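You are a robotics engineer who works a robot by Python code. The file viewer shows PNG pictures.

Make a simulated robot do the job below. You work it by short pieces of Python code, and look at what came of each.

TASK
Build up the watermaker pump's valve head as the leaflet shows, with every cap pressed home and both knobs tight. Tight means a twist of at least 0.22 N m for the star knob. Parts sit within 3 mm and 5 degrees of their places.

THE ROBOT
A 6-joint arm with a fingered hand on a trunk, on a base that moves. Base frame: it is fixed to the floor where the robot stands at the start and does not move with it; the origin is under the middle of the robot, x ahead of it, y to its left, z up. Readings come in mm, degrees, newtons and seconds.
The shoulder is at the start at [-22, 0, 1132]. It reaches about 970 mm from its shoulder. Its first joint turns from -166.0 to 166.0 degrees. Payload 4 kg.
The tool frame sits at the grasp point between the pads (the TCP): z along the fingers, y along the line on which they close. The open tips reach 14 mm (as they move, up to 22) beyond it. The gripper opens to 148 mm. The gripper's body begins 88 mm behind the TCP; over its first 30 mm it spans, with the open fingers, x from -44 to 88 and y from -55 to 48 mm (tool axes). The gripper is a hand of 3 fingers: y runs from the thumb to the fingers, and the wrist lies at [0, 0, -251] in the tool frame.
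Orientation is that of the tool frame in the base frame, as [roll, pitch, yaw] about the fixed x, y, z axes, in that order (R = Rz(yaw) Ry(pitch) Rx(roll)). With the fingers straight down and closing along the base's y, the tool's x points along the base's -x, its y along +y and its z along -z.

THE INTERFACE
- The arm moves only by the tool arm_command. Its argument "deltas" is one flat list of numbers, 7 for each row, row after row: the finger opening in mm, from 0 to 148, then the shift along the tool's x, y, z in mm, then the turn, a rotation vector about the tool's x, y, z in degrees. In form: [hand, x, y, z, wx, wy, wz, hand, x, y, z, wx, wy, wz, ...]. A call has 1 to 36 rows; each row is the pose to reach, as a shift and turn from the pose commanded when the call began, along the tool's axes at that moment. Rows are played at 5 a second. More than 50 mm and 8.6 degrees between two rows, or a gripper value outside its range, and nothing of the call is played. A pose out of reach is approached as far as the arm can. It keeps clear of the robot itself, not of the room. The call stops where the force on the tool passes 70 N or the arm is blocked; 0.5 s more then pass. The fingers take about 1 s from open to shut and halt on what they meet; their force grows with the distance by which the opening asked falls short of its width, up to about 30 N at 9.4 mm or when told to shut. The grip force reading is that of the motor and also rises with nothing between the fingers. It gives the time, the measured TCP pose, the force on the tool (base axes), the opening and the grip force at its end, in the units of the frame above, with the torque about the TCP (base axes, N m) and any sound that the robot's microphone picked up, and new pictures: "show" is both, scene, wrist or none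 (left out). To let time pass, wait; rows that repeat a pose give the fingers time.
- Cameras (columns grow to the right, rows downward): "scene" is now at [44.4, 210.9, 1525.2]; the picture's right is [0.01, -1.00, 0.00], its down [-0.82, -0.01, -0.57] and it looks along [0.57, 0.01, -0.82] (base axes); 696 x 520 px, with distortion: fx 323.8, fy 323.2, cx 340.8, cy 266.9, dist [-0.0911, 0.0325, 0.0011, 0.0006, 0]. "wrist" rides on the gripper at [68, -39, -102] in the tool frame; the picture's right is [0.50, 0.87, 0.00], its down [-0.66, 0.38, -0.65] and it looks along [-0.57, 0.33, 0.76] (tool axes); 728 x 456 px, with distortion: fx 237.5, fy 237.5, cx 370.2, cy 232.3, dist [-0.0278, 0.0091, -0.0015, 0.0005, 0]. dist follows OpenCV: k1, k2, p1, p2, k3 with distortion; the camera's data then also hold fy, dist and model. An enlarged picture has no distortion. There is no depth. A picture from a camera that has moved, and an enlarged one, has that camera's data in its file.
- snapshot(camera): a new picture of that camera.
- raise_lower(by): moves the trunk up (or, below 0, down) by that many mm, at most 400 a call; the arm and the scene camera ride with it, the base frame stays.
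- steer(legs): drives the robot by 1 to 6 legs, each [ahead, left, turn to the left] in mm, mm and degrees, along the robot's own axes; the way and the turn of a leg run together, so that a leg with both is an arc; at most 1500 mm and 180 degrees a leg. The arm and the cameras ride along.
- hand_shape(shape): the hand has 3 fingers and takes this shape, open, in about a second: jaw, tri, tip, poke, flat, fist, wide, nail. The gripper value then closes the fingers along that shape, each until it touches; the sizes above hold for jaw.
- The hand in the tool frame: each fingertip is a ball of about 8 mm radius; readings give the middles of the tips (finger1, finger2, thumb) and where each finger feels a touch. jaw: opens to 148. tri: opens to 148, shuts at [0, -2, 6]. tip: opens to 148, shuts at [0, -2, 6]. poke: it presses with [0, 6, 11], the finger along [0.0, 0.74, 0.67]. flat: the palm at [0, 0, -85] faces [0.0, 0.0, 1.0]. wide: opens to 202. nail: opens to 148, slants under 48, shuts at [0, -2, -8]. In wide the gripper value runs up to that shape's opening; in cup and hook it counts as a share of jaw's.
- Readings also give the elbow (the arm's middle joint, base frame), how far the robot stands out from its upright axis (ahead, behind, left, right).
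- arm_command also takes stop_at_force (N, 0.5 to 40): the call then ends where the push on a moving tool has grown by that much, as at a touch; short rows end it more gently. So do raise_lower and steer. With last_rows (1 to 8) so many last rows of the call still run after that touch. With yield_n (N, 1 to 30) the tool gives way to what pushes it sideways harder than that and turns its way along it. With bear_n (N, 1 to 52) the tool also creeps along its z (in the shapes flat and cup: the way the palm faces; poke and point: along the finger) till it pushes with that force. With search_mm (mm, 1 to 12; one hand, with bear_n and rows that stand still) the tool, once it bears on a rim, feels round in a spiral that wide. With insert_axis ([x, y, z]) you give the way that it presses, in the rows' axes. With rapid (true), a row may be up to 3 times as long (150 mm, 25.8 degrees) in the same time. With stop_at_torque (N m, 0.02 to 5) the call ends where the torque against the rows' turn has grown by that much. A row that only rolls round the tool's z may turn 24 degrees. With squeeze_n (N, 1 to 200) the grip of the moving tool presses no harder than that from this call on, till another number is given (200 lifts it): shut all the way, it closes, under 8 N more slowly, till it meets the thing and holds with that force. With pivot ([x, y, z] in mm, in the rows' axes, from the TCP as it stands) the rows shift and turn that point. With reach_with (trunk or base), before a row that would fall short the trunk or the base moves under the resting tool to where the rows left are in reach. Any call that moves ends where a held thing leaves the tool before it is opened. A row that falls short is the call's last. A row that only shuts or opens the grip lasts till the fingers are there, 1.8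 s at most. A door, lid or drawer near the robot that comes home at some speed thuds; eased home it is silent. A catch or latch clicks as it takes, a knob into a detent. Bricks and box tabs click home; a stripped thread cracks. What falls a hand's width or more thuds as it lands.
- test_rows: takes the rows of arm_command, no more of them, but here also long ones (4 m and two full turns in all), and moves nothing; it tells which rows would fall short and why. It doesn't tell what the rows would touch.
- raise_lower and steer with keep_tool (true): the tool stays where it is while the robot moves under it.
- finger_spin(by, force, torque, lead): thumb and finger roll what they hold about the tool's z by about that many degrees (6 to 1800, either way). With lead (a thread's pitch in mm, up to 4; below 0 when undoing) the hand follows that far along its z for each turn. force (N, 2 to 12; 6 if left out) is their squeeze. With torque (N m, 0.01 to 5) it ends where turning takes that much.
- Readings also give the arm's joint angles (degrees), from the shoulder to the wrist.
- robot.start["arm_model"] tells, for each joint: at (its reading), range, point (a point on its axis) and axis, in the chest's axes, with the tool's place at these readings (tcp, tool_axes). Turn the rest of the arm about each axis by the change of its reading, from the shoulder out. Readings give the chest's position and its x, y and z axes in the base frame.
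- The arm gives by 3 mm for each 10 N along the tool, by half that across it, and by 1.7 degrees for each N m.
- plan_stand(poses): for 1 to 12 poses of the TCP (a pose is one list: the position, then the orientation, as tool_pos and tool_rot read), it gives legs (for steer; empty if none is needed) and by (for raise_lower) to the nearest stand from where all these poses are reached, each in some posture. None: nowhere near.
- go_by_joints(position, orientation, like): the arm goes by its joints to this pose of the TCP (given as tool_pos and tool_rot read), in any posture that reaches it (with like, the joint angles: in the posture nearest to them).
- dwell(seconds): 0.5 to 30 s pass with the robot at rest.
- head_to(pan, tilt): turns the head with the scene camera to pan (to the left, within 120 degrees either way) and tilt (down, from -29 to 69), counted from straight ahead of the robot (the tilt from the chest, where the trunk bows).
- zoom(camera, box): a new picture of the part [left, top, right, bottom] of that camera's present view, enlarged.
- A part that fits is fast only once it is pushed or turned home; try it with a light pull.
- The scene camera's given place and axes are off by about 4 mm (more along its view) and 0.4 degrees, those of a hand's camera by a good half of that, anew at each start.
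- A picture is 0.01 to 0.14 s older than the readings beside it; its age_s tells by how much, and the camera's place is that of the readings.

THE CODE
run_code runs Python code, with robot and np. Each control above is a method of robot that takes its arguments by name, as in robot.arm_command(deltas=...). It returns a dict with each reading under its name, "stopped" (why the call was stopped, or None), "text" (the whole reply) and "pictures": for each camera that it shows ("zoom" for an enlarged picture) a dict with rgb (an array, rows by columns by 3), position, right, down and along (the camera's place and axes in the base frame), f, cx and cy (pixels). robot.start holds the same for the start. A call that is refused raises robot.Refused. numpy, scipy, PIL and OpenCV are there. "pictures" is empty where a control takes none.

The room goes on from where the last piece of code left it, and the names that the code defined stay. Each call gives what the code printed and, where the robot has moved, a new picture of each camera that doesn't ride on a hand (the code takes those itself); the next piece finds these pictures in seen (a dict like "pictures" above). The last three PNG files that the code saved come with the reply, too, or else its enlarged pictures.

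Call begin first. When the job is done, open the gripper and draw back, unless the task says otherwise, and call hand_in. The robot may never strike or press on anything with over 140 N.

Request:
begin()

```text
The code runs in /workdir/runs/start0.
time_s: 0.0
tool_pos: [383.0, -141.3, 1109.8]
tool_rot: [180.0, -0.1, -180.0]
ft_force: [-0.8, 0.0, 0.1]
moment: [0.01, 0.01, 0.01]
opening: 147.9
grip_force: 0.0
shape: jaw
fingertips: [[71.2, 40.8, 6.6], [-70.5, 41.1, 5.9], [-0.9, -82.1, 6.3]]
joint angles: [20.8, 4.2, 0.0, 107.7, 2.9, 61.4, -112.0]
elbow: [85.1, -24.3, 1492.6]
trunk travel left (down, up): [-281.0, 36.0]
robot x, y, heading: [-1.9, 3.4, 0.2]
stands out: [466.0, 273.0, 334.0, 260.0]
chest position: [-52.7, -0.9, 1136.5]
chest axes: [[0.9921, 0.0, -0.1251], [0.0, 1.0, 0.0], [0.1251, 0.0, 0.9921]]
head pan, tilt: [0.7, 55.2]
at 0 s; pictures: scene
```

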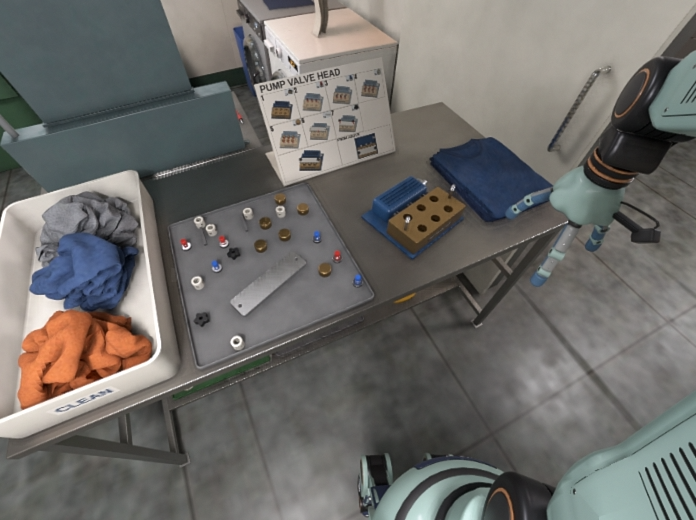

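```python
print(robot.start.keys())
print(robot.start['arm_model'])
from PIL import Image
def Z(box,name,cam='scene'):
    r=robot.zoom(camera=cam,box=box)
    p=r['pictures']['zoom']
    Image.fromarray(p['rgb']).save(name+'.png')
    print({k:v for k,v in p.items() if k!='rgb'},p['rgb'].shape)
    return p
a=Z([245,55,405,190],'leaf')
b=Z([160,175,385,375],'tray')
c=Z([355,165,485,265],'pump')
```

```text
dict_keys(['stopped', 'text', 'time_s', 'tool_pos', 'tool_rot', 'ft_force', 'moment', 'opening', 'grip_force', 'shape', 'fingertips', 'joint angles', 'elbow', 'trunk travel left (down, up)', 'robot x, y, heading', 'stands out', 'chest position', 'chest axes', 'head pan, tilt', 'pictures', 'arm_model'])
{'at': [20.78, 4.2, 0.0, 107.7, 2.91, 61.39, -112.03], 'range': [[-164.0, 164.0], [-84.0, 118.0], [0.0, 0.0], [2.0, 147.0], [-164.0, 164.0], [-115.0, 115.0], [-172.0, 172.0]], 'point': [[30.0, 0.0, -167.5], [30.0, 0.0, 0.0], [37.7, -2.9, 112.0], [91.1, -23.2, 370.6], [200.3, -64.6, 364.6], [404.2, -142.0, 277.0], [412.9, -142.0, 207.5]], 'axis': [[0.0, 0.0, -1.0], [0.3548, 0.9349, 0.0], [0.0, 0.0, 0.0], [0.3548, 0.9349, 0.0], [0.8675, -0.3292, -0.3729], [0.372, 0.927, 0.0471], [0.1254, 0.0, -0.9921]], 'slides': [False, False, False, False, False, False, False], 'tcp': [435.6, -142.0, 28.3], 'tool_axes': [[-0.9921, -0.0002, -0.1254], [-0.0002, 1.0, 0.0], [0.1254, 0.0, -0.9921]]}
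{'position': array([  44.4,  210.9, 1525.2]), 'right': array([ 0.0114, -0.9999,  0.    ]), 'down': array([-0.8215, -0.0094, -0.5701]), 'along': array([ 0.5701,  0.0065, -0.8216]), 'f': 1158.6, 'cx': 407.9, 'cy': 794.4, 'age_s': 0.041} (517, 696, 3)
{'position': array([  44.4,  210.9, 1525.2]), 'right': array([ 0.0114, -0.9999,  0.    ]), 'down': array([-0.8215, -0.0094, -0.5701]), 'along': array([ 0.5701,  0.0065, -0.8216]), 'f': 807.4, 'cx': 525.8, 'cy': 237.8, 'age_s': 0.041} (517, 696, 3)
{'position': array([  44.4,  210.9, 1525.2]), 'right': array([ 0.0114, -0.9999,  0.    ]), 'down': array([-0.8215, -0.0094, -0.5701]), 'along': array([ 0.5701,  0.0065, -0.8216]), 'f': 1626.0, 'cx': -59.2, 'cy': 526.5, 'age_s': 0.041} (517, 696, 3)
at 0 s; pictures: leaf.png, tray.png, pump.png
```

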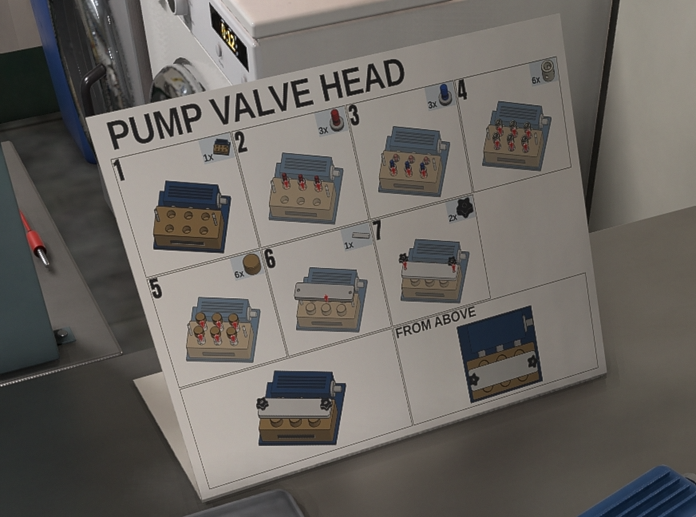

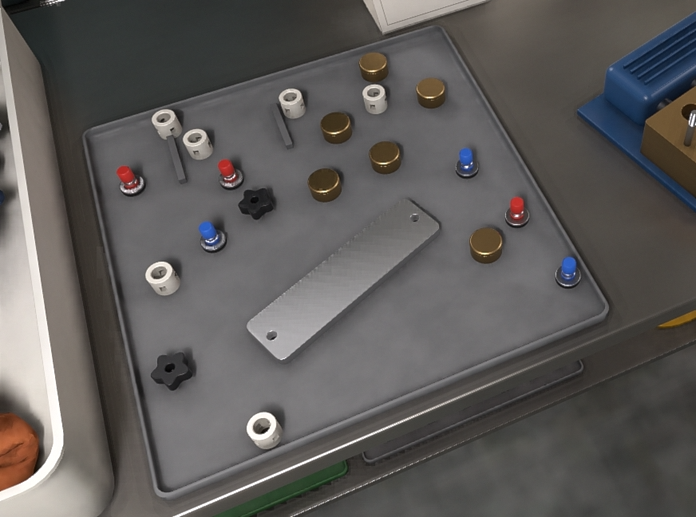

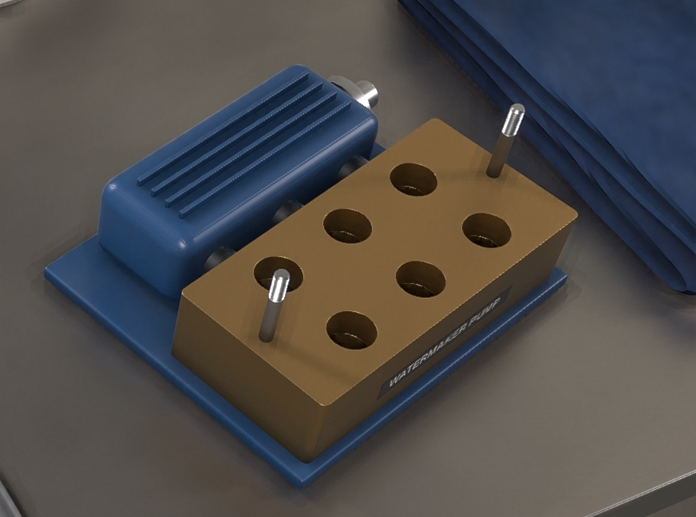

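```python
a=Z([262,78,332,130],'leaf1')
b=Z([322,62,392,114],'leaf2')
c=Z([270,105,370,180],'leaf3')
```

```text
{'position': array([  44.4,  210.9, 1525.2]), 'right': array([ 0.0114, -0.9999,  0.    ]), 'down': array([-0.8215, -0.0094, -0.5701]), 'along': array([ 0.5701,  0.0065, -0.8216]), 'f': 2953.0, 'cx': 761.8, 'cy': 1789.8, 'age_s': 0.041} (517, 696, 3)
{'position': array([  44.4,  210.9, 1525.2]), 'right': array([ 0.0114, -0.9999,  0.    ]), 'down': array([-0.8215, -0.0094, -0.5701]), 'along': array([ 0.5701,  0.0065, -0.8216]), 'f': 2953.0, 'cx': 195.1, 'cy': 1944.3, 'age_s': 0.041} (517, 696, 3)
{'position': array([  44.4,  210.9, 1525.2]), 'right': array([ 0.0114, -0.9999,  0.    ]), 'down': array([-0.8215, -0.0094, -0.5701]), 'along': array([ 0.5701,  0.0065, -0.8216]), 'f': 2117.4, 'cx': 488.5, 'cy': 1090.9, 'age_s': 0.041} (517, 696, 3)
at 0 s; pictures: leaf1.png, leaf2.png, leaf3.png
```

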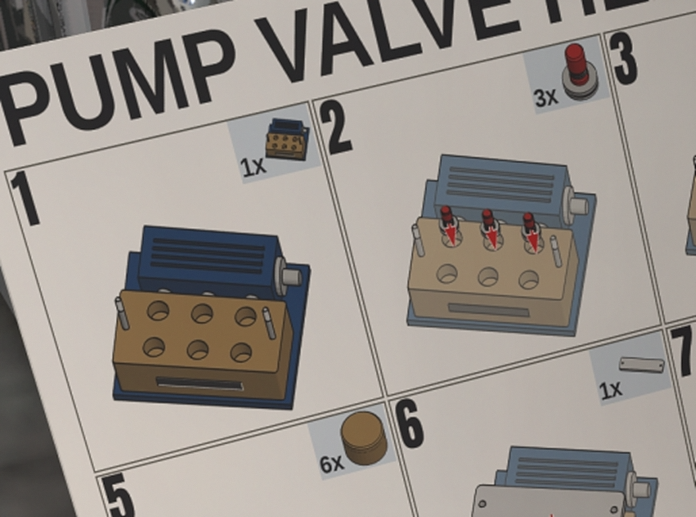

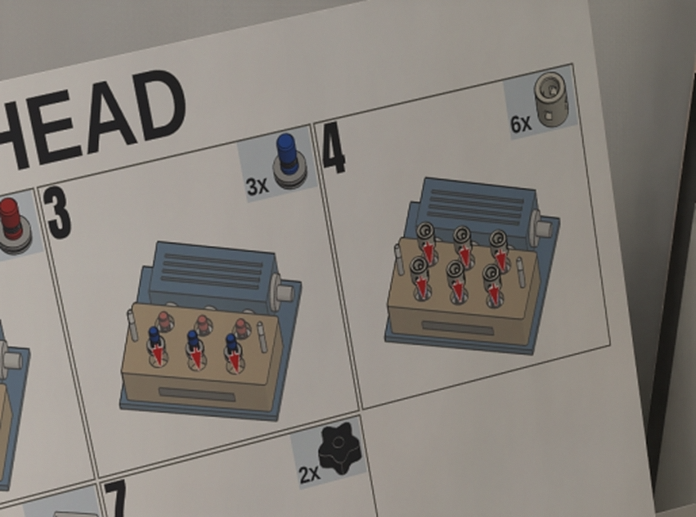

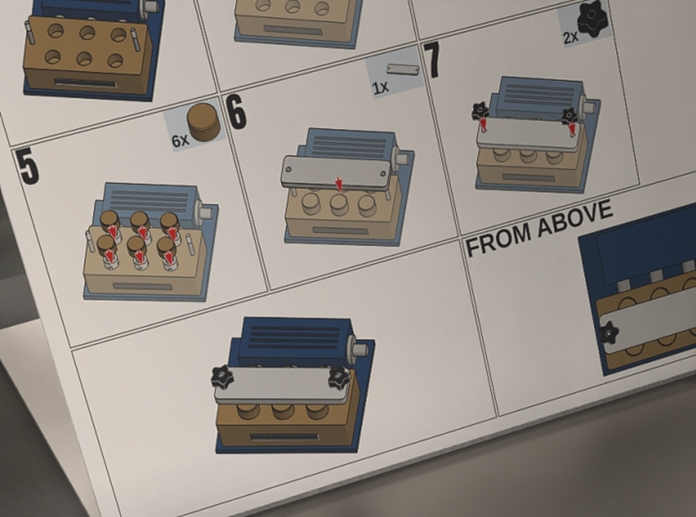

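```python
a=Z([170,200,260,280],'t1')
b=Z([240,185,330,260],'t2')
c=Z([290,220,380,300],'t3')
```

```text
{'position': array([  44.4,  210.9, 1525.2]), 'right': array([ 0.0114, -0.9999,  0.    ]), 'down': array([-0.8215, -0.0094, -0.5701]), 'along': array([ 0.5701,  0.0065, -0.8216]), 'f': 2030.4, 'cx': 1154.2, 'cy': 433.2, 'age_s': 0.041} (517, 696, 3)
{'position': array([  44.4,  210.9, 1525.2]), 'right': array([ 0.0114, -0.9999,  0.    ]), 'down': array([-0.8215, -0.0094, -0.5701]), 'along': array([ 0.5701,  0.0065, -0.8216]), 'f': 2191.4, 'cx': 730.9, 'cy': 564.2, 'age_s': 0.041} (517, 696, 3)
{'position': array([  44.4,  210.9, 1525.2]), 'right': array([ 0.0114, -0.9999,  0.    ]), 'down': array([-0.8215, -0.0094, -0.5701]), 'along': array([ 0.5701,  0.0065, -0.8216]), 'f': 2079.9, 'cx': 385.4, 'cy': 303.4, 'age_s': 0.041} (517, 696, 3)
at 0 s; pictures: t1.png, t2.png, t3.png
```

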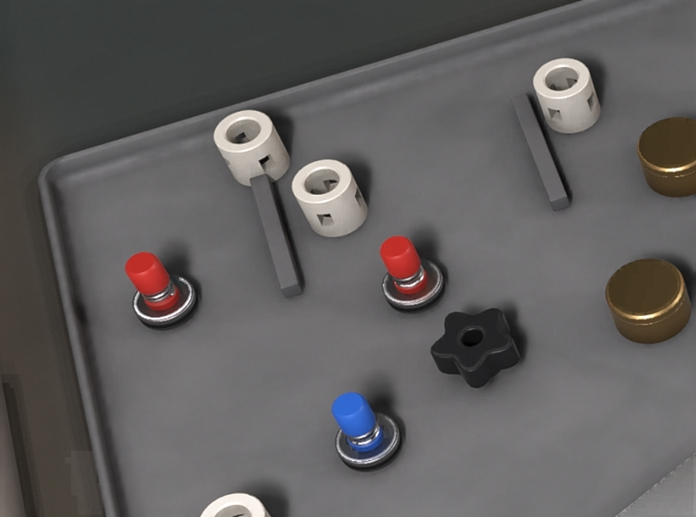

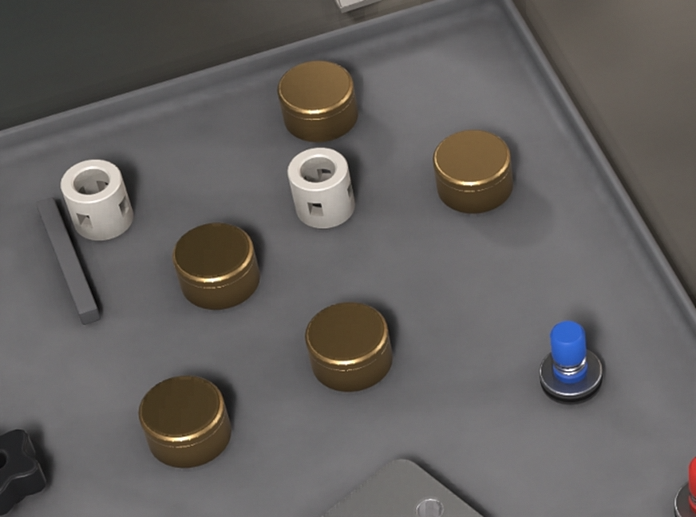

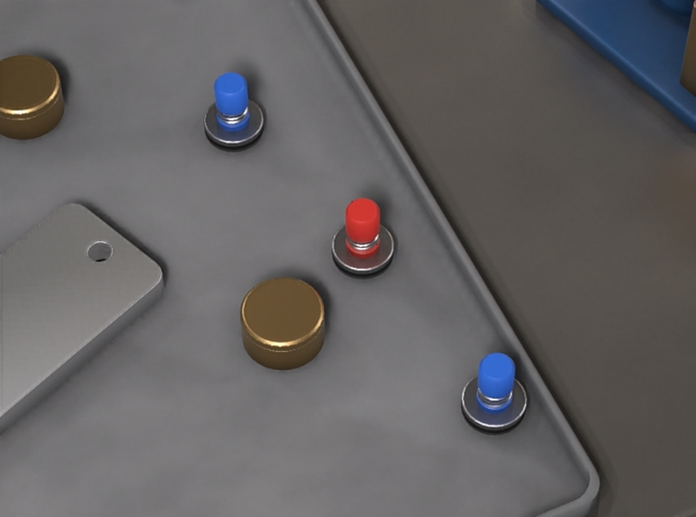

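```python
import cv2, time
from scipy.spatial.transform import Rotation as Rot
np.set_printoptions(precision=2,suppress=True,linewidth=150)
def save(p,name,scale=1):
    im=Image.fromarray(p['rgb'])
    if scale!=1: im=im.resize((int(im.width*scale),int(im.height*scale)),Image.LANCZOS)
    im.save(name+'.png')
def ray(p,u,v):
    f=p['f']; fy=p.get('fy',f)
    if 'dist' in p and p['dist'] is not None:
        K=np.array([[f,0,p['cx']],[0,fy,p['cy']],[0,0,1.]])
        xy=cv2.undistortPointsIter(np.array([[[u,v]]],float),K,np.array(p['dist'],float),None,None,(3,50,1e-9))[0,0]
    else: xy=[(u-p['cx'])/f,(v-p['cy'])/fy]
    d=np.array(p['right'])*xy[0]+np.array(p['down'])*xy[1]+np.array(p['along'])
    return np.array(p['position'],float),d/np.linalg.norm(d)
def atz(p,u,v,z):
    o,d=ray(p,u,v); return o+d*(z-o[2])/d[2]
def proj(p,X):
    X=np.atleast_2d(np.array(X,float))-np.array(p['position'])
    c=np.stack([X@np.array(p['right']),X@np.array(p['down']),X@np.array(p['along'])],1)
    f=p['f']; fy=p.get('fy',f)
    K=np.array([[f,0,p['cx']],[0,fy,p['cy']],[0,0,1.]])
    d=np.array(p['dist'],float) if p.get('dist') is not None else np.zeros(5)
    return cv2.projectPoints(c,np.zeros(3),np.zeros(3),K,d)[0][:,0]
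def tri(obs):
    A=np.zeros((3,3));b=np.zeros(3);rs=[]
    for p,u,v in obs:
        o,d=ray(p,u,v);M=np.eye(3)-np.outer(d,d);A+=M;b+=M@o;rs.append((o,M))
    X=np.linalg.solve(A,b)
    return X,[float(np.linalg.norm(M@(X-o))) for o,M in rs]
S0=robot.start['pictures']['scene']
r=robot.snapshot(camera='wrist'); print(r['text'])
W0=r['pictures']['wrist']; print({k:v for k,v in W0.items() if k!='rgb'})
save(W0,'w0',1.5)
```

```text
taken
{'position': array([ 317. , -182.4, 1211. ]), 'right': array([-0.5 ,  0.87,  0.  ]), 'down': array([0.66, 0.38, 0.65]), 'along': array([ 0.57,  0.33, -0.76]), 'f': 237.5, 'cx': 370.2, 'cy': 232.3, 'fy': 237.5, 'dist': array([-0.03,  0.01, -0.  ,  0.  ,  0.  ]), 'model': 'radial', 'age_s': 0.026}
at 0 s; pictures: w0.png
```

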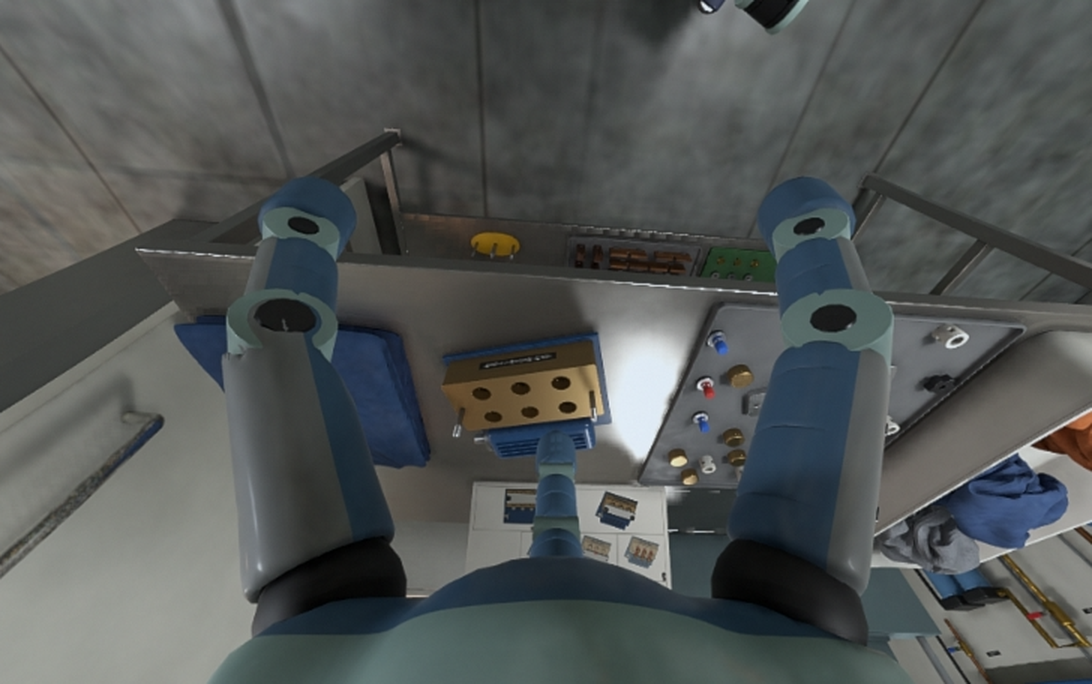

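```python
Sp=Z([355,165,485,265],'pump')
Wp=Z([280,205,420,315],'wp','wrist')
Wt=Z([410,190,560,340],'wt','wrist')
```

```text
{'position': array([  44.4,  210.9, 1525.2]), 'right': array([ 0.01, -1.  ,  0.  ]), 'down': array([-0.82, -0.01, -0.57]), 'along': array([ 0.57,  0.01, -0.82]), 'f': 1626.0, 'cx': -59.2, 'cy': 526.5, 'age_s': 0.041} (517, 696, 3)
{'position': array([ 317. , -182.4, 1211. ]), 'right': array([-0.5 ,  0.87,  0.  ]), 'down': array([0.66, 0.38, 0.65]), 'along': array([ 0.57,  0.33, -0.76]), 'f': 971.0, 'cx': 447.6, 'cy': 111.8, 'age_s': 0.026} (453, 728, 3)
{'position': array([ 317. , -182.4, 1211. ]), 'right': array([-0.5 ,  0.87,  0.  ]), 'down': array([0.66, 0.38, 0.65]), 'along': array([ 0.57,  0.33, -0.76]), 'f': 705.7, 'cx': 17.7, 'cy': 126.5, 'age_s': 0.026} (453, 728, 3)
at 0 s; pictures: pump.png, wp.png, wt.png
```

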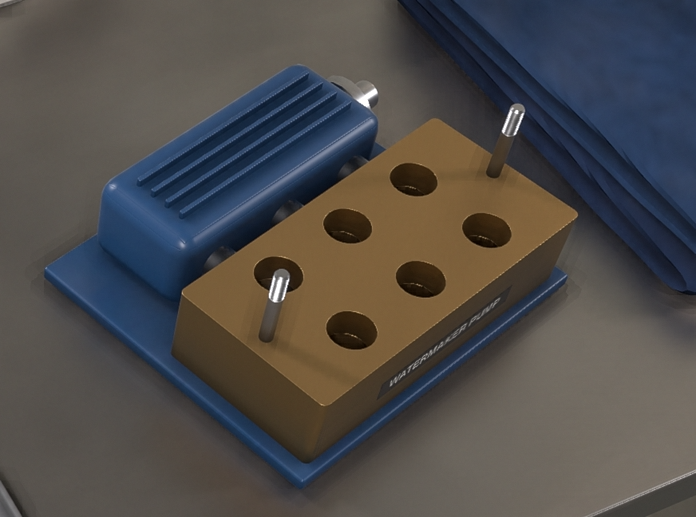

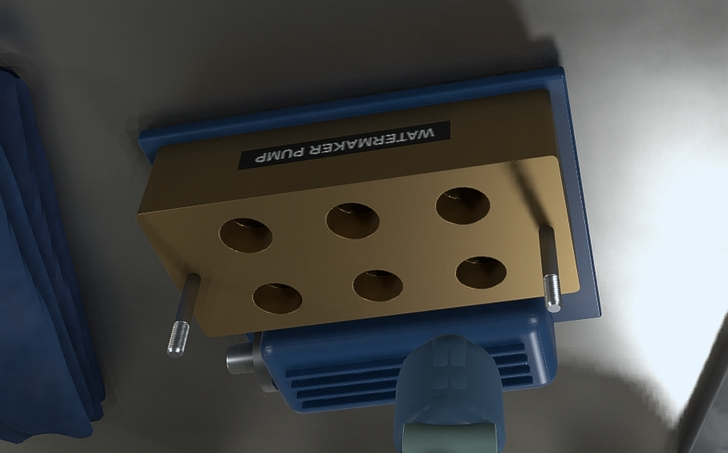

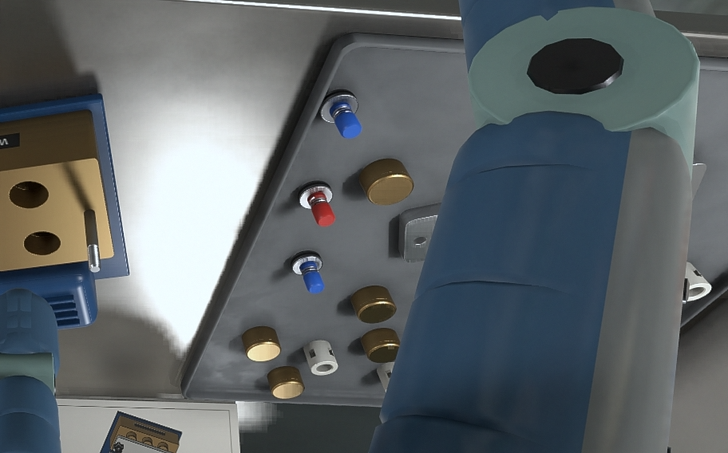

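```python
pairs={'F1':((352,330),(463,205)),'F2':((421,278),(353,220)),'F3':((487,230),(246,235)),
'B1':((278,274),(481,272)),'B2':((347,225),(378,285)),'B3':((413,179),(277,298)),
'stud1':((282,274),(554,306)),'stud2':((517,108),(175,353)),'s1base':((266,338),(546,230)),'s2base':((494,174),(192,277)),
'corner':((304,487),(563,68))}
P={}
for k,(a,b) in pairs.items():
    X,e=tri([(Sp,*a),(Wp,*b)]);P[k]=X;print(k,X,np.round(e,1))
T3=Z([290,220,380,300],'t3')
for k,a,b in [('cap',(284,310),(390,187)),('blue',(496,365),(350,129)),('red',(363,210),(325,219)),('bluebase',(494,402),(339,106)),('redbase',(363,245),(316,196)),('platehole',(100,250),(420,241))]:
    X,e=tri([(T3,*a),(Wt,*b)]);print(k,X,np.round(e,1))
```

```text
F1 [619.6    0.32 876.95] [2.8 2.8]
F2 [657.86 -42.04 876.23] [3. 3.]
F3 [695.93 -84.64 875.4 ] [2.7 2.7]
B1 [659.78  35.14 876.49] [3. 3.]
B2 [697.94  -7.19 875.78] [3.1 3.1]
B3 [736.59 -49.91 874.67] [2.8 2.8]
stud1 [613.85  46.29 925.18] [2.6 2.6]
stud2 [741.99 -95.92 923.  ] [2.3 2.3]
s1base [613.8   46.25 877.01] [2.5 2.5]
s2base [741.86 -96.96 874.82] [2.3 2.3]
corner [555.67  22.71 823.23] [3. 3.]
{'position': array([  44.4,  210.9, 1525.2]), 'right': array([ 0.01, -1.  ,  0.  ]), 'down': array([-0.82, -0.01, -0.57]), 'along': array([ 0.57,  0.01, -0.82]), 'f': 2079.9, 'cx': 385.4, 'cy': 303.4, 'age_s': 0.041} (517, 696, 3)
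cap [512.59 256.27 837.65] [4.3 4.3]
blue [480.05 172.58 850.02] [3.7 3.7]
red [554.36 225.55 850.45] [3.6 3.6]
bluebase [478.68 172.37 826.13] [3.2 3.2]
redbase [553.72 225.66 827.01] [3.8 3.8]
platehole [545.93 333.7  832.89] [3.5 3.5]
at 0 s; pictures: t3.png
```

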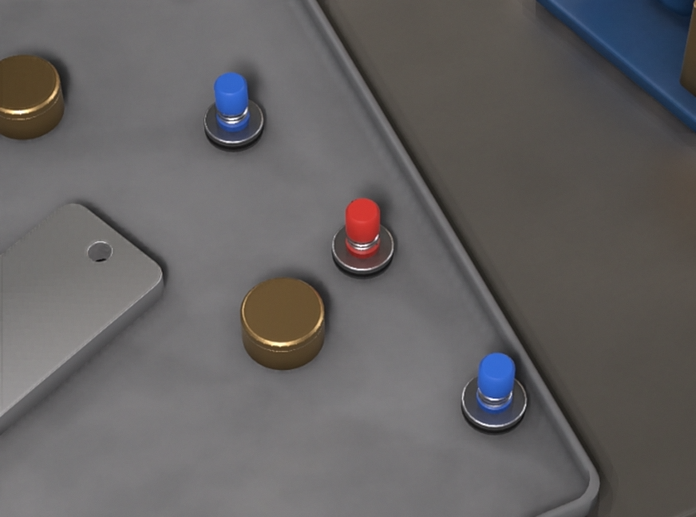

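```python
Tz=Z([160,175,385,375],'tray')
parts0={'red1':(125,174,850),'red2':(226,166,850),'red3':(517,203,850),'blue1':(208,228,850),'blue2':(466,154,850),'blue3':(569,262,850),
'cage1':(163,117,843),'cage2':(195,137,843),'cage3':(290,96,843),'cage4':(374,92,843),'cage5':(160,272,843),'cage6':(263,425,843),
'cap1':(373,61,838),'cap2':(431,87,838),'cap3':(335,122,838),'cap4':(384,152,838),'cap5':(324,180,838),'cap6':(487,240,838),
'knob1':(255,199,835),'knob2':(170,368,835),'ph1':(415,217,830),'ph2':(272,335,830),
'trayFL':(160,497,826),'trayFR':(608,315,826),'trayBR':(441,27,826),'trayBL':(84,131,826)}
for k,(u,v,z) in parts0.items(): print(k,atz(Tz,u,v,z))
for u,v in [(10,455),(200,380),(400,293),(563,215),(442,102),(260,150)]: print('table',atz(S0,u,v,818))
for u,v in [(186,463),(476,326)]: print('foot',atz(S0,u,v,0))
for u,v in [(288,186),(396,150)]: print('leaflet',atz(S0,u,v,818))
r=robot.head_to(pan=0,tilt=69); print(r['text'])
```

```text
{'position': array([  44.4,  210.9, 1525.2]), 'right': array([ 0.01, -1.  ,  0.  ]), 'down': array([-0.82, -0.01, -0.57]), 'along': array([ 0.57,  0.01, -0.82]), 'f': 807.4, 'cx': 525.8, 'cy': 237.8, 'age_s': 0.041} (517, 696, 3)
red1 [591.62 648.77 850.  ]
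red2 [604.   542.51 850.  ]
red3 [557.25 225.98 850.  ]
blue1 [521.44 542.57 850.  ]
blue2 [624.04 283.1  850.  ]
blue3 [484.04 172.84 850.  ]
cage1 [681.74 634.51 843.  ]
cage2 [651.66 590.3  843.  ]
cage3 [716.74 494.73 843.  ]
cage4 [724.37 397.14 843.  ]
cage5 [472.02 581.23 843.  ]
cage6 [313.28 446.78 843.  ]
cap1 [781.97 405.97 838.  ]
cap2 [738.4  331.65 838.  ]
cap3 [680.88 437.67 838.  ]
cap4 [636.22 376.25 838.  ]
cap5 [595.42 437.17 838.  ]
cap6 [518.02 256.42 838.  ]
knob1 [570.83 508.39 835.  ]
knob2 [371.24 547.57 835.  ]
ph1 [552.46 334.93 830.  ]
ph2 [409.57 460.54 830.  ]
trayFL [254.04 528.61 826.  ]
trayFR [437.62 134.13 826.  ]
trayBR [858.58 329.35 826.  ]
trayBL [674.58 730.84 826.  ]
table [ 73.92 868.19 818.  ]
table [230.54 520.86 818.  ]
table [456.51  66.13 818.  ]
table [ 741.91 -476.51  818.  ]
table [1410.09 -210.71  818.  ]
table [1050.59  516.45  818.  ]
foot [100.02 857.19   0.  ]
foot [ 738.81 -479.58    0.  ]
leaflet [854.07 391.9  818.  ]
leaflet [1053.78   22.66  818.  ]
time_s: 1.2
tool_pos: [383.0, -141.3, 1109.8]
tool_rot: [180.0, -0.1, -180.0]
ft_force: [0.3, 0.0, 0.6]
moment: [0.01, 0.02, 0.02]
opening: 147.9
grip_force: 0.1
shape: jaw
fingertips: [[71.2, 40.8, 6.6], [-70.5, 41.1, 5.9], [-0.9, -82.1, 6.3]]
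joint angles: [20.8, 4.2, 0.0, 107.7, 2.9, 61.4, -112.0]
elbow: [85.1, -24.3, 1492.6]
trunk travel left (down, up): [-281.0, 36.0]
robot x, y, heading: [-1.9, 3.4, 0.2]
stands out: [466.0, 273.0, 335.0, 260.0]
chest position: [-52.7, -0.9, 1136.5]
chest axes: [[0.9921, 0.0, -0.1251], [0.0, 1.0, 0.0], [0.1251, 0.0, 0.9921]]
head pan, tilt: [0.1, 68.8]
at 1 s; pictures: scene, tray.png
```

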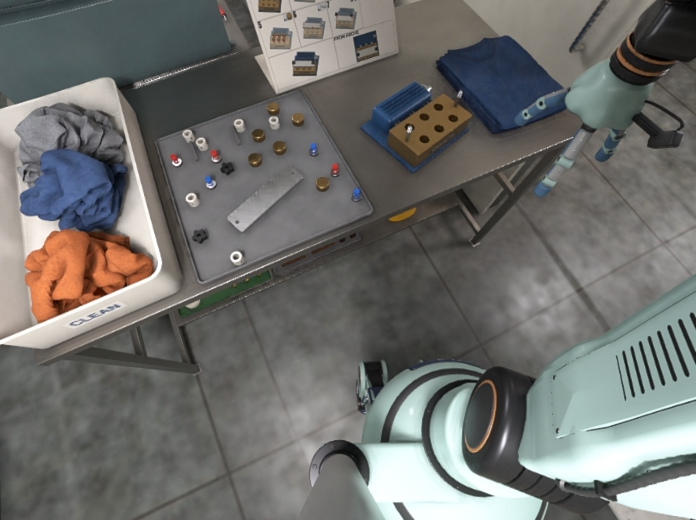

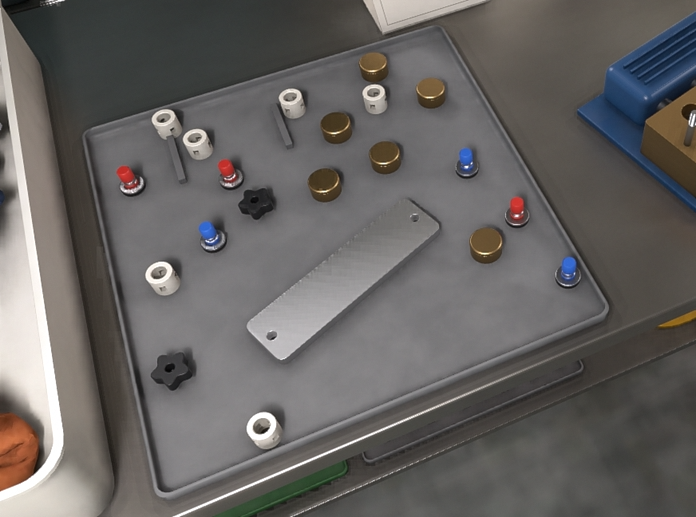

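```python
def pose(x,y,z,yaw=180): return [x,y,z,180,0,yaw]
pump=[pose(614,46,900,206),pose(742,-96,900,206),pose(737,-50,880,206),pose(742,-96,990,206)]
far=[pose(592,649,835,206),pose(682,634,830,206),pose(782,406,830,206),pose(313,447,830,206),pose(484,172,830,206),pose(682,634,950,206)]
for name,ps in [('pump',pump),('far',far),('all',pump+far)]:
    try:
        r=robot.plan_stand(poses=ps); print(name,r['text'])
    except Exception as e: print(name,e)
```

```text
pump legs: [[225.0, 0.0, 0.0]]
by: 0.0
far legs: [[225.0, 150.0, 0.0]]
by: 0.0
all legs: [[225.0, 150.0, 0.0]]
by: 0.0
at 1 s; pictures: scene
```

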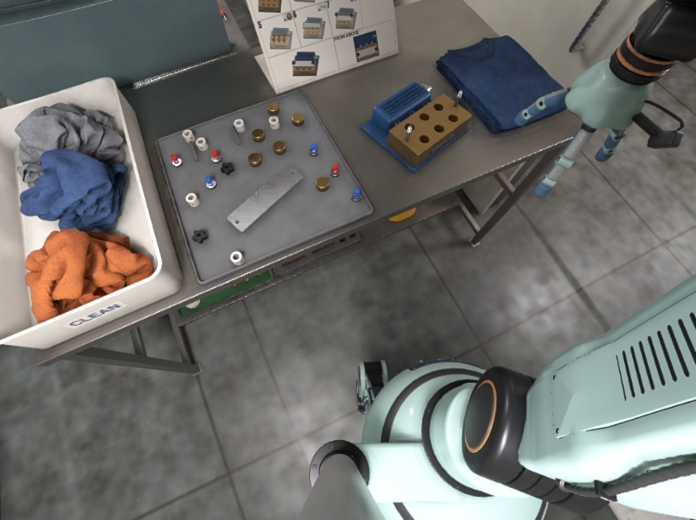

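```python
r=robot.raise_lower(by=-100); print(r['text'])
```

```text
time_s: 2.9
tool_pos: [383.7, -142.2, 1010.8]
tool_rot: [180.0, -0.2, -180.0]
ft_force: [0.4, -0.2, -0.5]
moment: [0.0, -0.01, 0.01]
opening: 147.9
grip_force: 0.0
shape: jaw
fingertips: [[71.2, 40.8, 6.6], [-70.5, 41.1, 5.9], [-0.9, -82.1, 6.3]]
joint angles: [20.9, 3.0, 0.0, 104.5, 4.2, 62.6, -112.5]
elbow: [86.0, -20.9, 1387.0]
trunk travel left (down, up): [-181.0, 136.0]
robot x, y, heading: [-1.9, 3.4, 0.2]
stands out: [467.0, 312.0, 334.0, 260.0]
chest position: [-67.7, 0.3, 1036.9]
chest axes: [[0.9827, 0.0, -0.1854], [0.0, 1.0, 0.0], [0.1854, 0.0, 0.9827]]
head pan, tilt: [0.1, 68.8]
at 3 s; pictures: scene
```

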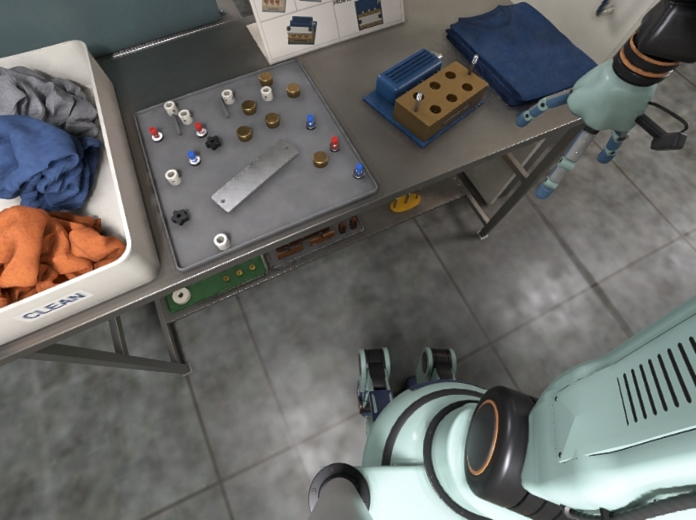

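```python
Slow=seen['scene']
r=robot.raise_lower(by=100); print(r['text'])
Sk=Z([250,200,560,440],'k')
Wk=Z([330,0,640,200],'wk','wrist')
```

```text
time_s: 4.7
tool_pos: [383.5, -142.3, 1109.9]
tool_rot: [180.0, -0.1, -180.0]
ft_force: [0.1, 0.6, -0.4]
moment: [0.0, 0.0, -0.01]
opening: 147.9
grip_force: 0.1
shape: jaw
fingertips: [[71.2, 40.8, 6.6], [-70.5, 41.1, 5.9], [-0.9, -82.1, 6.3]]
joint angles: [20.7, 4.3, 0.0, 107.8, 2.8, 61.4, -112.0]
elbow: [86.7, -23.0, 1489.9]
trunk travel left (down, up): [-281.0, 36.0]
robot x, y, heading: [-1.9, 3.4, 0.2]
stands out: [465.0, 274.0, 335.0, 260.0]
chest position: [-53.3, 0.4, 1136.6]
chest axes: [[0.9923, 0.0, -0.1242], [0.0, 1.0, 0.0], [0.1242, 0.0, 0.9923]]
head pan, tilt: [0.1, 68.8]
{'position': array([  26.9,  210.1, 1510. ]), 'right': array([ 0., -1.,  0.]), 'down': array([-0.93, -0.  , -0.36]), 'along': array([ 0.36,  0.  , -0.93]), 'f': 663.4, 'cx': 207.4, 'cy': 143.3, 'age_s': 0.048} (517, 696, 3)
{'position': array([ 315.5, -181.8, 1211.4]), 'right': array([-0.5 ,  0.87,  0.  ]), 'down': array([0.66, 0.38, 0.65]), 'along': array([ 0.57,  0.33, -0.76]), 'f': 528.9, 'cx': 103.4, 'cy': 525.2, 'age_s': 0.032} (453, 728, 3)
at 5 s; pictures: scene, k.png, wk.png
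```

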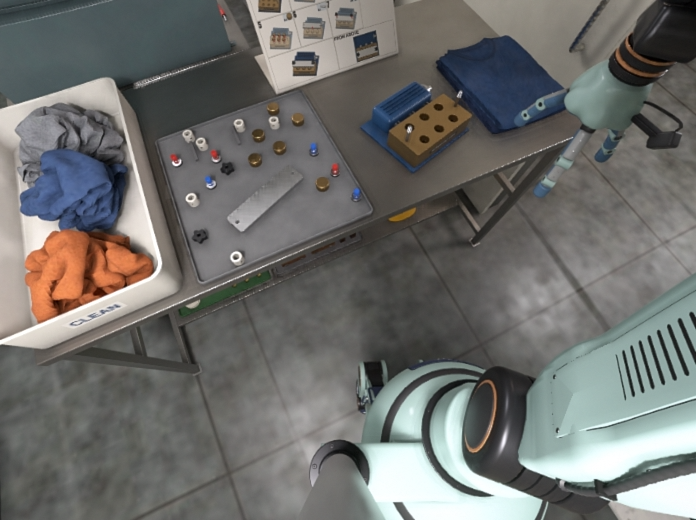

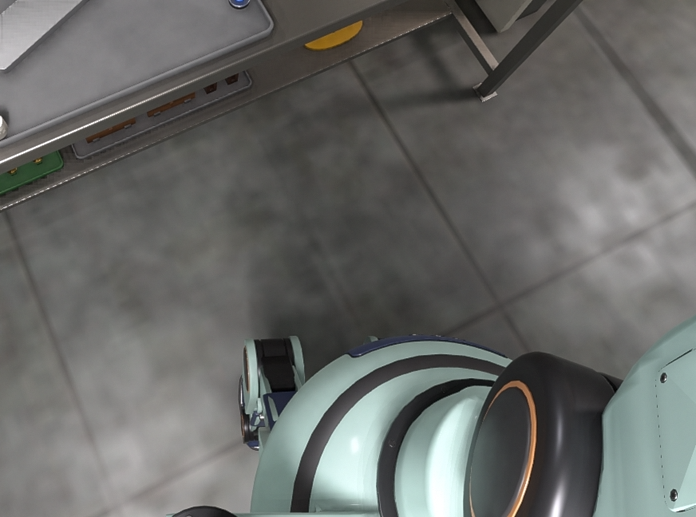

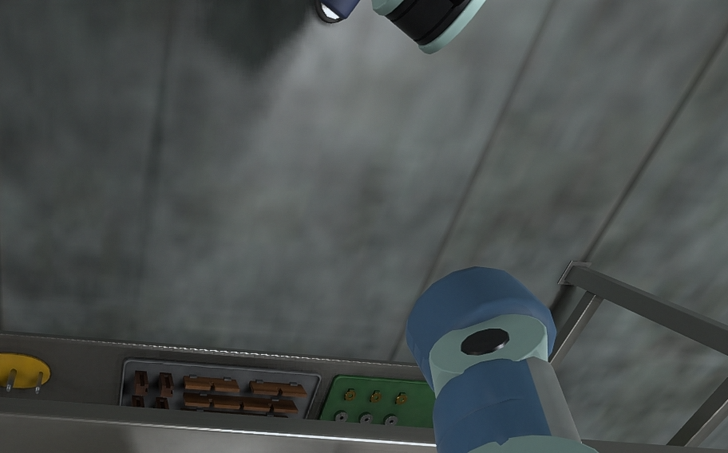

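```python
n=np.array([0.895,0.445]); l=np.array([-0.445,0.895])
def ab(X): return np.round([X[:2]@n-438,X[:2]@l,X[2]],0)
for k,a,b in [('knee',(248,341),(478,12)),('knee2',(299,338),(428,50)),('greytray',(251,87),(124,361)),('green',(62,166),(336,377)),('greytray2',(78,158),(319,375))]:
    X,e=tri([(Sk,*a),(Wk,*b)]);print(k,X,ab(X),np.round(e,1))
for z in (300,400,500,600): print(z,ab(atz(Sk,230,112,z)),ab(atz(Wk,200,349,z)),atz(Sk,270,338,z),atz(Wk,430,52,z))
for z in (900,1000,1050): print('chest',z,atz(Sk,420,336,z))
```

```text
knee [ 99.11 138.1  461.33] [-288.   79.  461.] [16.4 16.4]
knee2 [126.79  84.49 498.99] [-287.   19.  499.] [16.2 16.2]
greytray [721.88 105.75  82.77] [ 255. -227.   83.] [3.4 3.4]
green [513.7  535.37  97.73] [260. 251.  98.] [6.5 6.5]
greytray2 [530.92 499.79  98.08] [260. 211.  98.] [8.4 8.4]
300 [ 140. -103.  300.] [ 127. -109.  300.] [130.04 100.27 300.  ] [ 91.56 173.88 300.  ]
400 [102. -80. 400.] [  87. -130.  400.] [121.51 109.35 400.  ] [116.13 134.86 400.  ]
500 [ 64. -57. 500.] [  47. -152.  500.] [112.99 118.43 500.  ] [140.7   95.83 500.  ]
600 [ 26. -34. 600.] [   8. -173.  600.] [104.47 127.5  600.  ] [165.27  56.8  600.  ]
chest 900 [ 80.75  21.72 900.  ]
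chest 1000 [  71.92   52.6  1000.  ]
chest 1050 [  67.51   68.04 1050.  ]
at 5 s; pictures: none, as the robot has not moved
```

```python
r=robot.steer(legs=[[0,0,26.2],[175,76,0]]); print(r['text'])
```

```text
time_s: 8.0
tool_pos: [532.9, 184.8, 1110.0]
tool_rot: [-180.0, 0.0, -154.1]
ft_force: [0.3, 0.4, -0.2]
moment: [-0.01, -0.02, -0.01]
opening: 147.9
grip_force: 0.1
shape: jaw
fingertips: [[71.2, 40.8, 6.6], [-70.5, 41.1, 5.9], [-0.9, -82.1, 6.3]]
joint angles: [20.8, 4.2, 0.0, 107.7, 2.8, 61.4, -112.0]
elbow: [214.0, 161.0, 1495.3]
trunk travel left (down, up): [-281.0, 35.0]
robot x, y, heading: [125.4, 146.2, 25.7]
stands out: [467.0, 273.0, 335.0, 260.0]
chest position: [79.6, 121.9, 1137.3]
chest axes: [[0.8924, 0.4334, -0.1254], [-0.4369, 0.8995, -0.0002], [0.1127, 0.055, 0.9921]]
head pan, tilt: [0.1, 68.8]
at 8 s; pictures: scene
```

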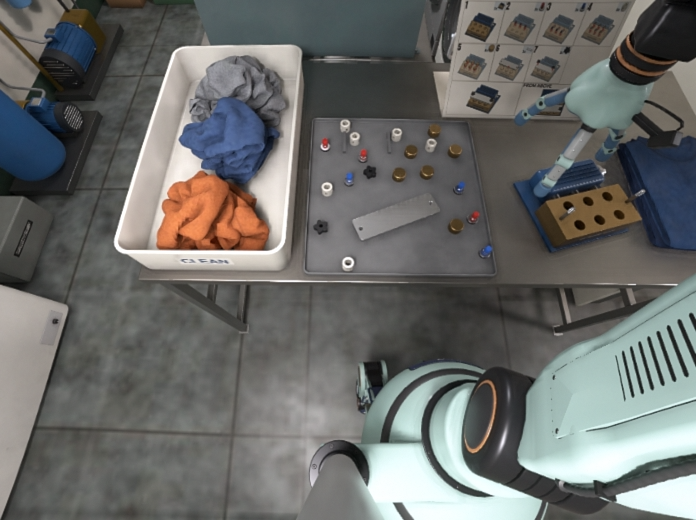

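```python
r=robot.steer(legs=[[70,0,0]]); print(r['text'])
r=robot.head_to(pan=-25,tilt=62)
print(robot.plan_stand(poses=pump+far)['text'])
```

```text
time_s: 9.3
tool_pos: [596.9, 214.9, 1110.6]
tool_rot: [-180.0, -0.1, -154.1]
ft_force: [-0.3, -0.2, -0.4]
moment: [-0.02, 0.02, -0.01]
opening: 147.9
grip_force: 0.1
shape: jaw
fingertips: [[71.2, 40.8, 6.6], [-70.5, 41.1, 5.9], [-0.9, -82.1, 6.3]]
joint angles: [20.7, 4.2, 0.0, 107.7, 2.8, 61.4, -112.0]
elbow: [274.1, 189.2, 1491.8]
trunk travel left (down, up): [-281.0, 35.0]
robot x, y, heading: [186.4, 174.2, 26.0]
stands out: [467.0, 272.0, 334.0, 260.0]
chest position: [142.8, 152.2, 1136.6]
chest axes: [[0.8924, 0.4334, -0.1257], [-0.4369, 0.8995, 0.0], [0.113, 0.0549, 0.9921]]
head pan, tilt: [0.1, 68.8]
legs: [[75.0, 0.0, 0.0], [0.0, 0.0, -15.0]]
by: -200.0
at 11 s; pictures: scene
```

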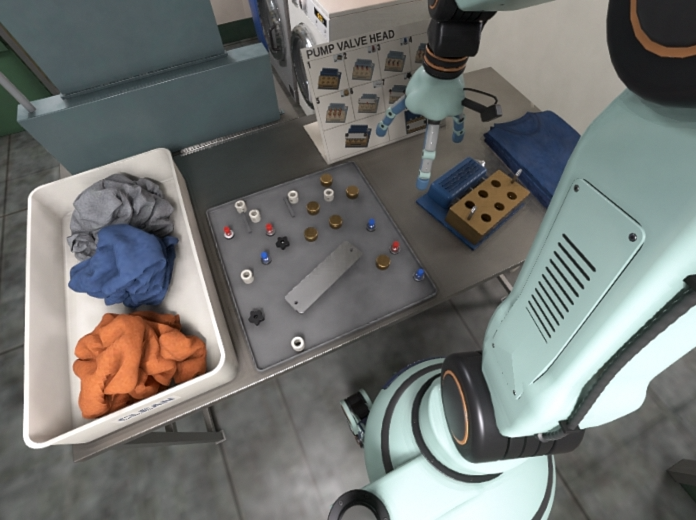

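```python
ST={'r':r,'hand':148}
def upd(r):
    if 'tool_pos' in r: ST['r']=r
    return r
def cur():
    r=ST['r']; return np.array(r['tool_pos'],float),Rot.from_euler('xyz',r['tool_rot'],degrees=True)
def Rdown(yaw): return Rot.from_euler('xyz',[180,0,yaw],degrees=True)
def row(p0,R0,p,R,hand):
    return [float(hand)]+list(R0.inv().apply(p-p0))+list((R0.inv()*R).as_rotvec(degrees=True))
def brief(r):
    s=f"t={r['time_s']} pos={r['tool_pos']} rot={r['tool_rot']} F={r['ft_force']} M={r['moment']} open={r['opening']} grip={r['grip_force']} stop={r['stopped']}"
    known={'stopped','text','time_s','tool_pos','tool_rot','ft_force','moment','opening','grip_force','shape','fingertips','joint angles','elbow','trunk travel left (down, up)','robot x, y, heading','stands out','chest position','chest axes','head pan, tilt','pictures'}
    ex={k:v for k,v in r.items() if k not in known}
    print(s,ex if ex else '')
def test(p,R,hand=60):
    p0,R0=cur()
    return robot.test_rows(deltas=row(p0,R0,np.array(p,float),R,hand))['text']
for ps in pump+far:
    print(ps, test(ps[:3],Rdown(ps[5])))
```

```text
[614, 46, 900, 180, 0, 206] every row is in reach
fingertips at the last pose, as now bent (base frame): [[531.0, 51.0, 893.0], [659.0, 113.0, 893.0], [649.0, -28.0, 893.0]]
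[742, -96, 900, 180, 0, 206] every row is in reach
fingertips at the last pose, as now bent (base frame): [[659.0, -91.0, 893.0], [787.0, -29.0, 893.0], [777.0, -170.0, 893.0]]
[737, -50, 880, 180, 0, 206] every row is in reach
fingertips at the last pose, as now bent (base frame): [[654.0, -45.0, 873.0], [782.0, 17.0, 873.0], [772.0, -124.0, 873.0]]
[742, -96, 990, 180, 0, 206] every row is in reach
fingertips at the last pose, as now bent (base frame): [[659.0, -91.0, 983.0], [787.0, -29.0, 983.0], [777.0, -170.0, 983.0]]
[592, 649, 835, 180, 0, 206] every row is in reach
fingertips at the last pose, as now bent (base frame): [[509.0, 654.0, 828.0], [637.0, 716.0, 828.0], [627.0, 575.0, 828.0]]
[682, 634, 830, 180, 0, 206] every row is in reach
fingertips at the last pose, as now bent (base frame): [[599.0, 639.0, 823.0], [727.0, 701.0, 823.0], [717.0, 560.0, 823.0]]
[782, 406, 830, 180, 0, 206] every row is in reach
fingertips at the last pose, as now bent (base frame): [[699.0, 411.0, 823.0], [827.0, 473.0, 823.0], [817.0, 332.0, 823.0]]
[313, 447, 830, 180, 0, 206] every row is in reach
fingertips at the last pose, as now bent (base frame): [[230.0, 452.0, 823.0], [358.0, 514.0, 823.0], [348.0, 373.0, 823.0]]
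[484, 172, 830, 180, 0, 206] every row is in reach
fingertips at the last pose, as now bent (base frame): [[401.0, 177.0, 823.0], [529.0, 239.0, 823.0], [519.0, 98.0, 823.0]]
[682, 634, 950, 180, 0, 206] every row is in reach
fingertips at the last pose, as now bent (base frame): [[599.0, 639.0, 943.0], [727.0, 701.0, 943.0], [717.0, 560.0, 943.0]]
at 11 s; pictures: scene
```

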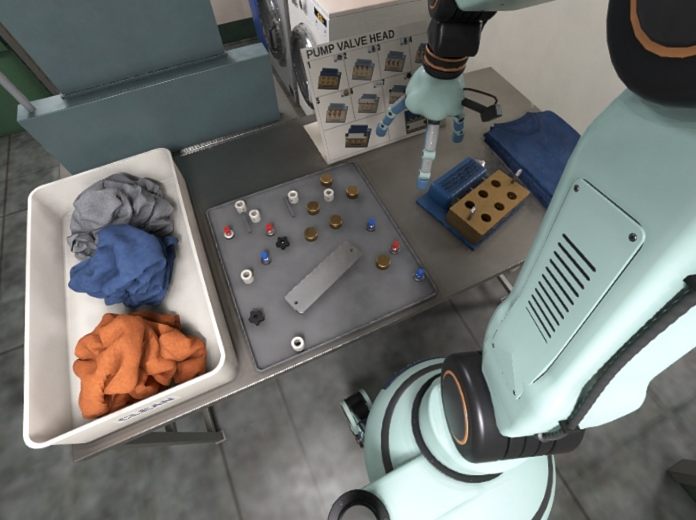

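```python
def grip(o,n=2,**k):
    r=upd(robot.arm_command(deltas=[o,0,0,0,0,0,0]*n,**k)); ST['hand']=o; return r
ims=[]
for sh in ['jaw','tri','tip','nail']:
    r=upd(robot.hand_shape(shape=sh))
    for o in [60,30,12]:
        r=grip(o,3,show='wrist'); print(sh,o,r['opening'],r['fingertips'],r['grip_force'])
        if o==30:
            z=robot.zoom(camera='scene',box=[380,80,510,200])['pictures']['zoom']
            ims.append(np.hstack([cv2.resize(r['pictures']['wrist']['rgb'],(728,456)),cv2.resize(z['rgb'],(614,456))]))
Image.fromarray(np.vstack(ims[:2])).save('h1.png');Image.fromarray(np.vstack(ims[2:])).save('h2.png')
```

```text
jaw 60 60.2 [[33.0, 19.6, 6.1], [-32.5, 18.8, 6.4], [-0.4, -38.3, 6.2]] 0.0
jaw 30 29.6 [[18.8, 11.5, 5.9], [-18.9, 10.4, 6.0], [-0.2, -23.0, 4.8]] 0.0
jaw 12 12.2 [[12.4, 7.2, 6.3], [-12.5, 7.4, 5.7], [0.4, -13.4, 5.1]] 0.0
tri 60 58.4 [[33.4, 19.3, 6.3], [-32.3, 19.2, 6.0], [0.6, -37.4, 6.4]] 0.0
tri 30 29.8 [[19.4, 11.4, 6.9], [-19.6, 12.3, 6.3], [-0.1, -22.4, 4.8]] 0.2
tri 12 12.8 [[11.9, 6.9, 6.2], [-12.1, 7.6, 4.5], [0.4, -14.9, 6.8]] 0.2
tip 60 59.4 [[32.3, 18.3, 6.6], [-32.5, 19.2, 6.0], [0.3, -37.6, 6.4]] 0.1
tip 30 30.8 [[19.7, 10.4, 5.8], [-20.2, 11.2, 5.8], [-0.1, -23.0, 5.6]] 0.1
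tip 12 12.9 [[11.7, 7.3, 5.8], [-12.0, 6.8, 6.2], [0.1, -14.2, 5.1]] 0.0
nail 60 58.8 [[33.9, 18.9, -0.3], [-32.6, 19.3, -1.4], [0.4, -37.3, -1.0]] 0.1
nail 30 30.2 [[18.8, 11.8, -8.3], [-19.9, 11.7, -8.3], [0.2, -23.5, -8.2]] 0.1
nail 12 11.9 [[12.1, 7.0, -9.2], [-10.8, 7.2, -7.8], [-0.3, -14.3, -8.5]] 0.1
at 35 s; pictures: scene, h1.png, h2.png
```

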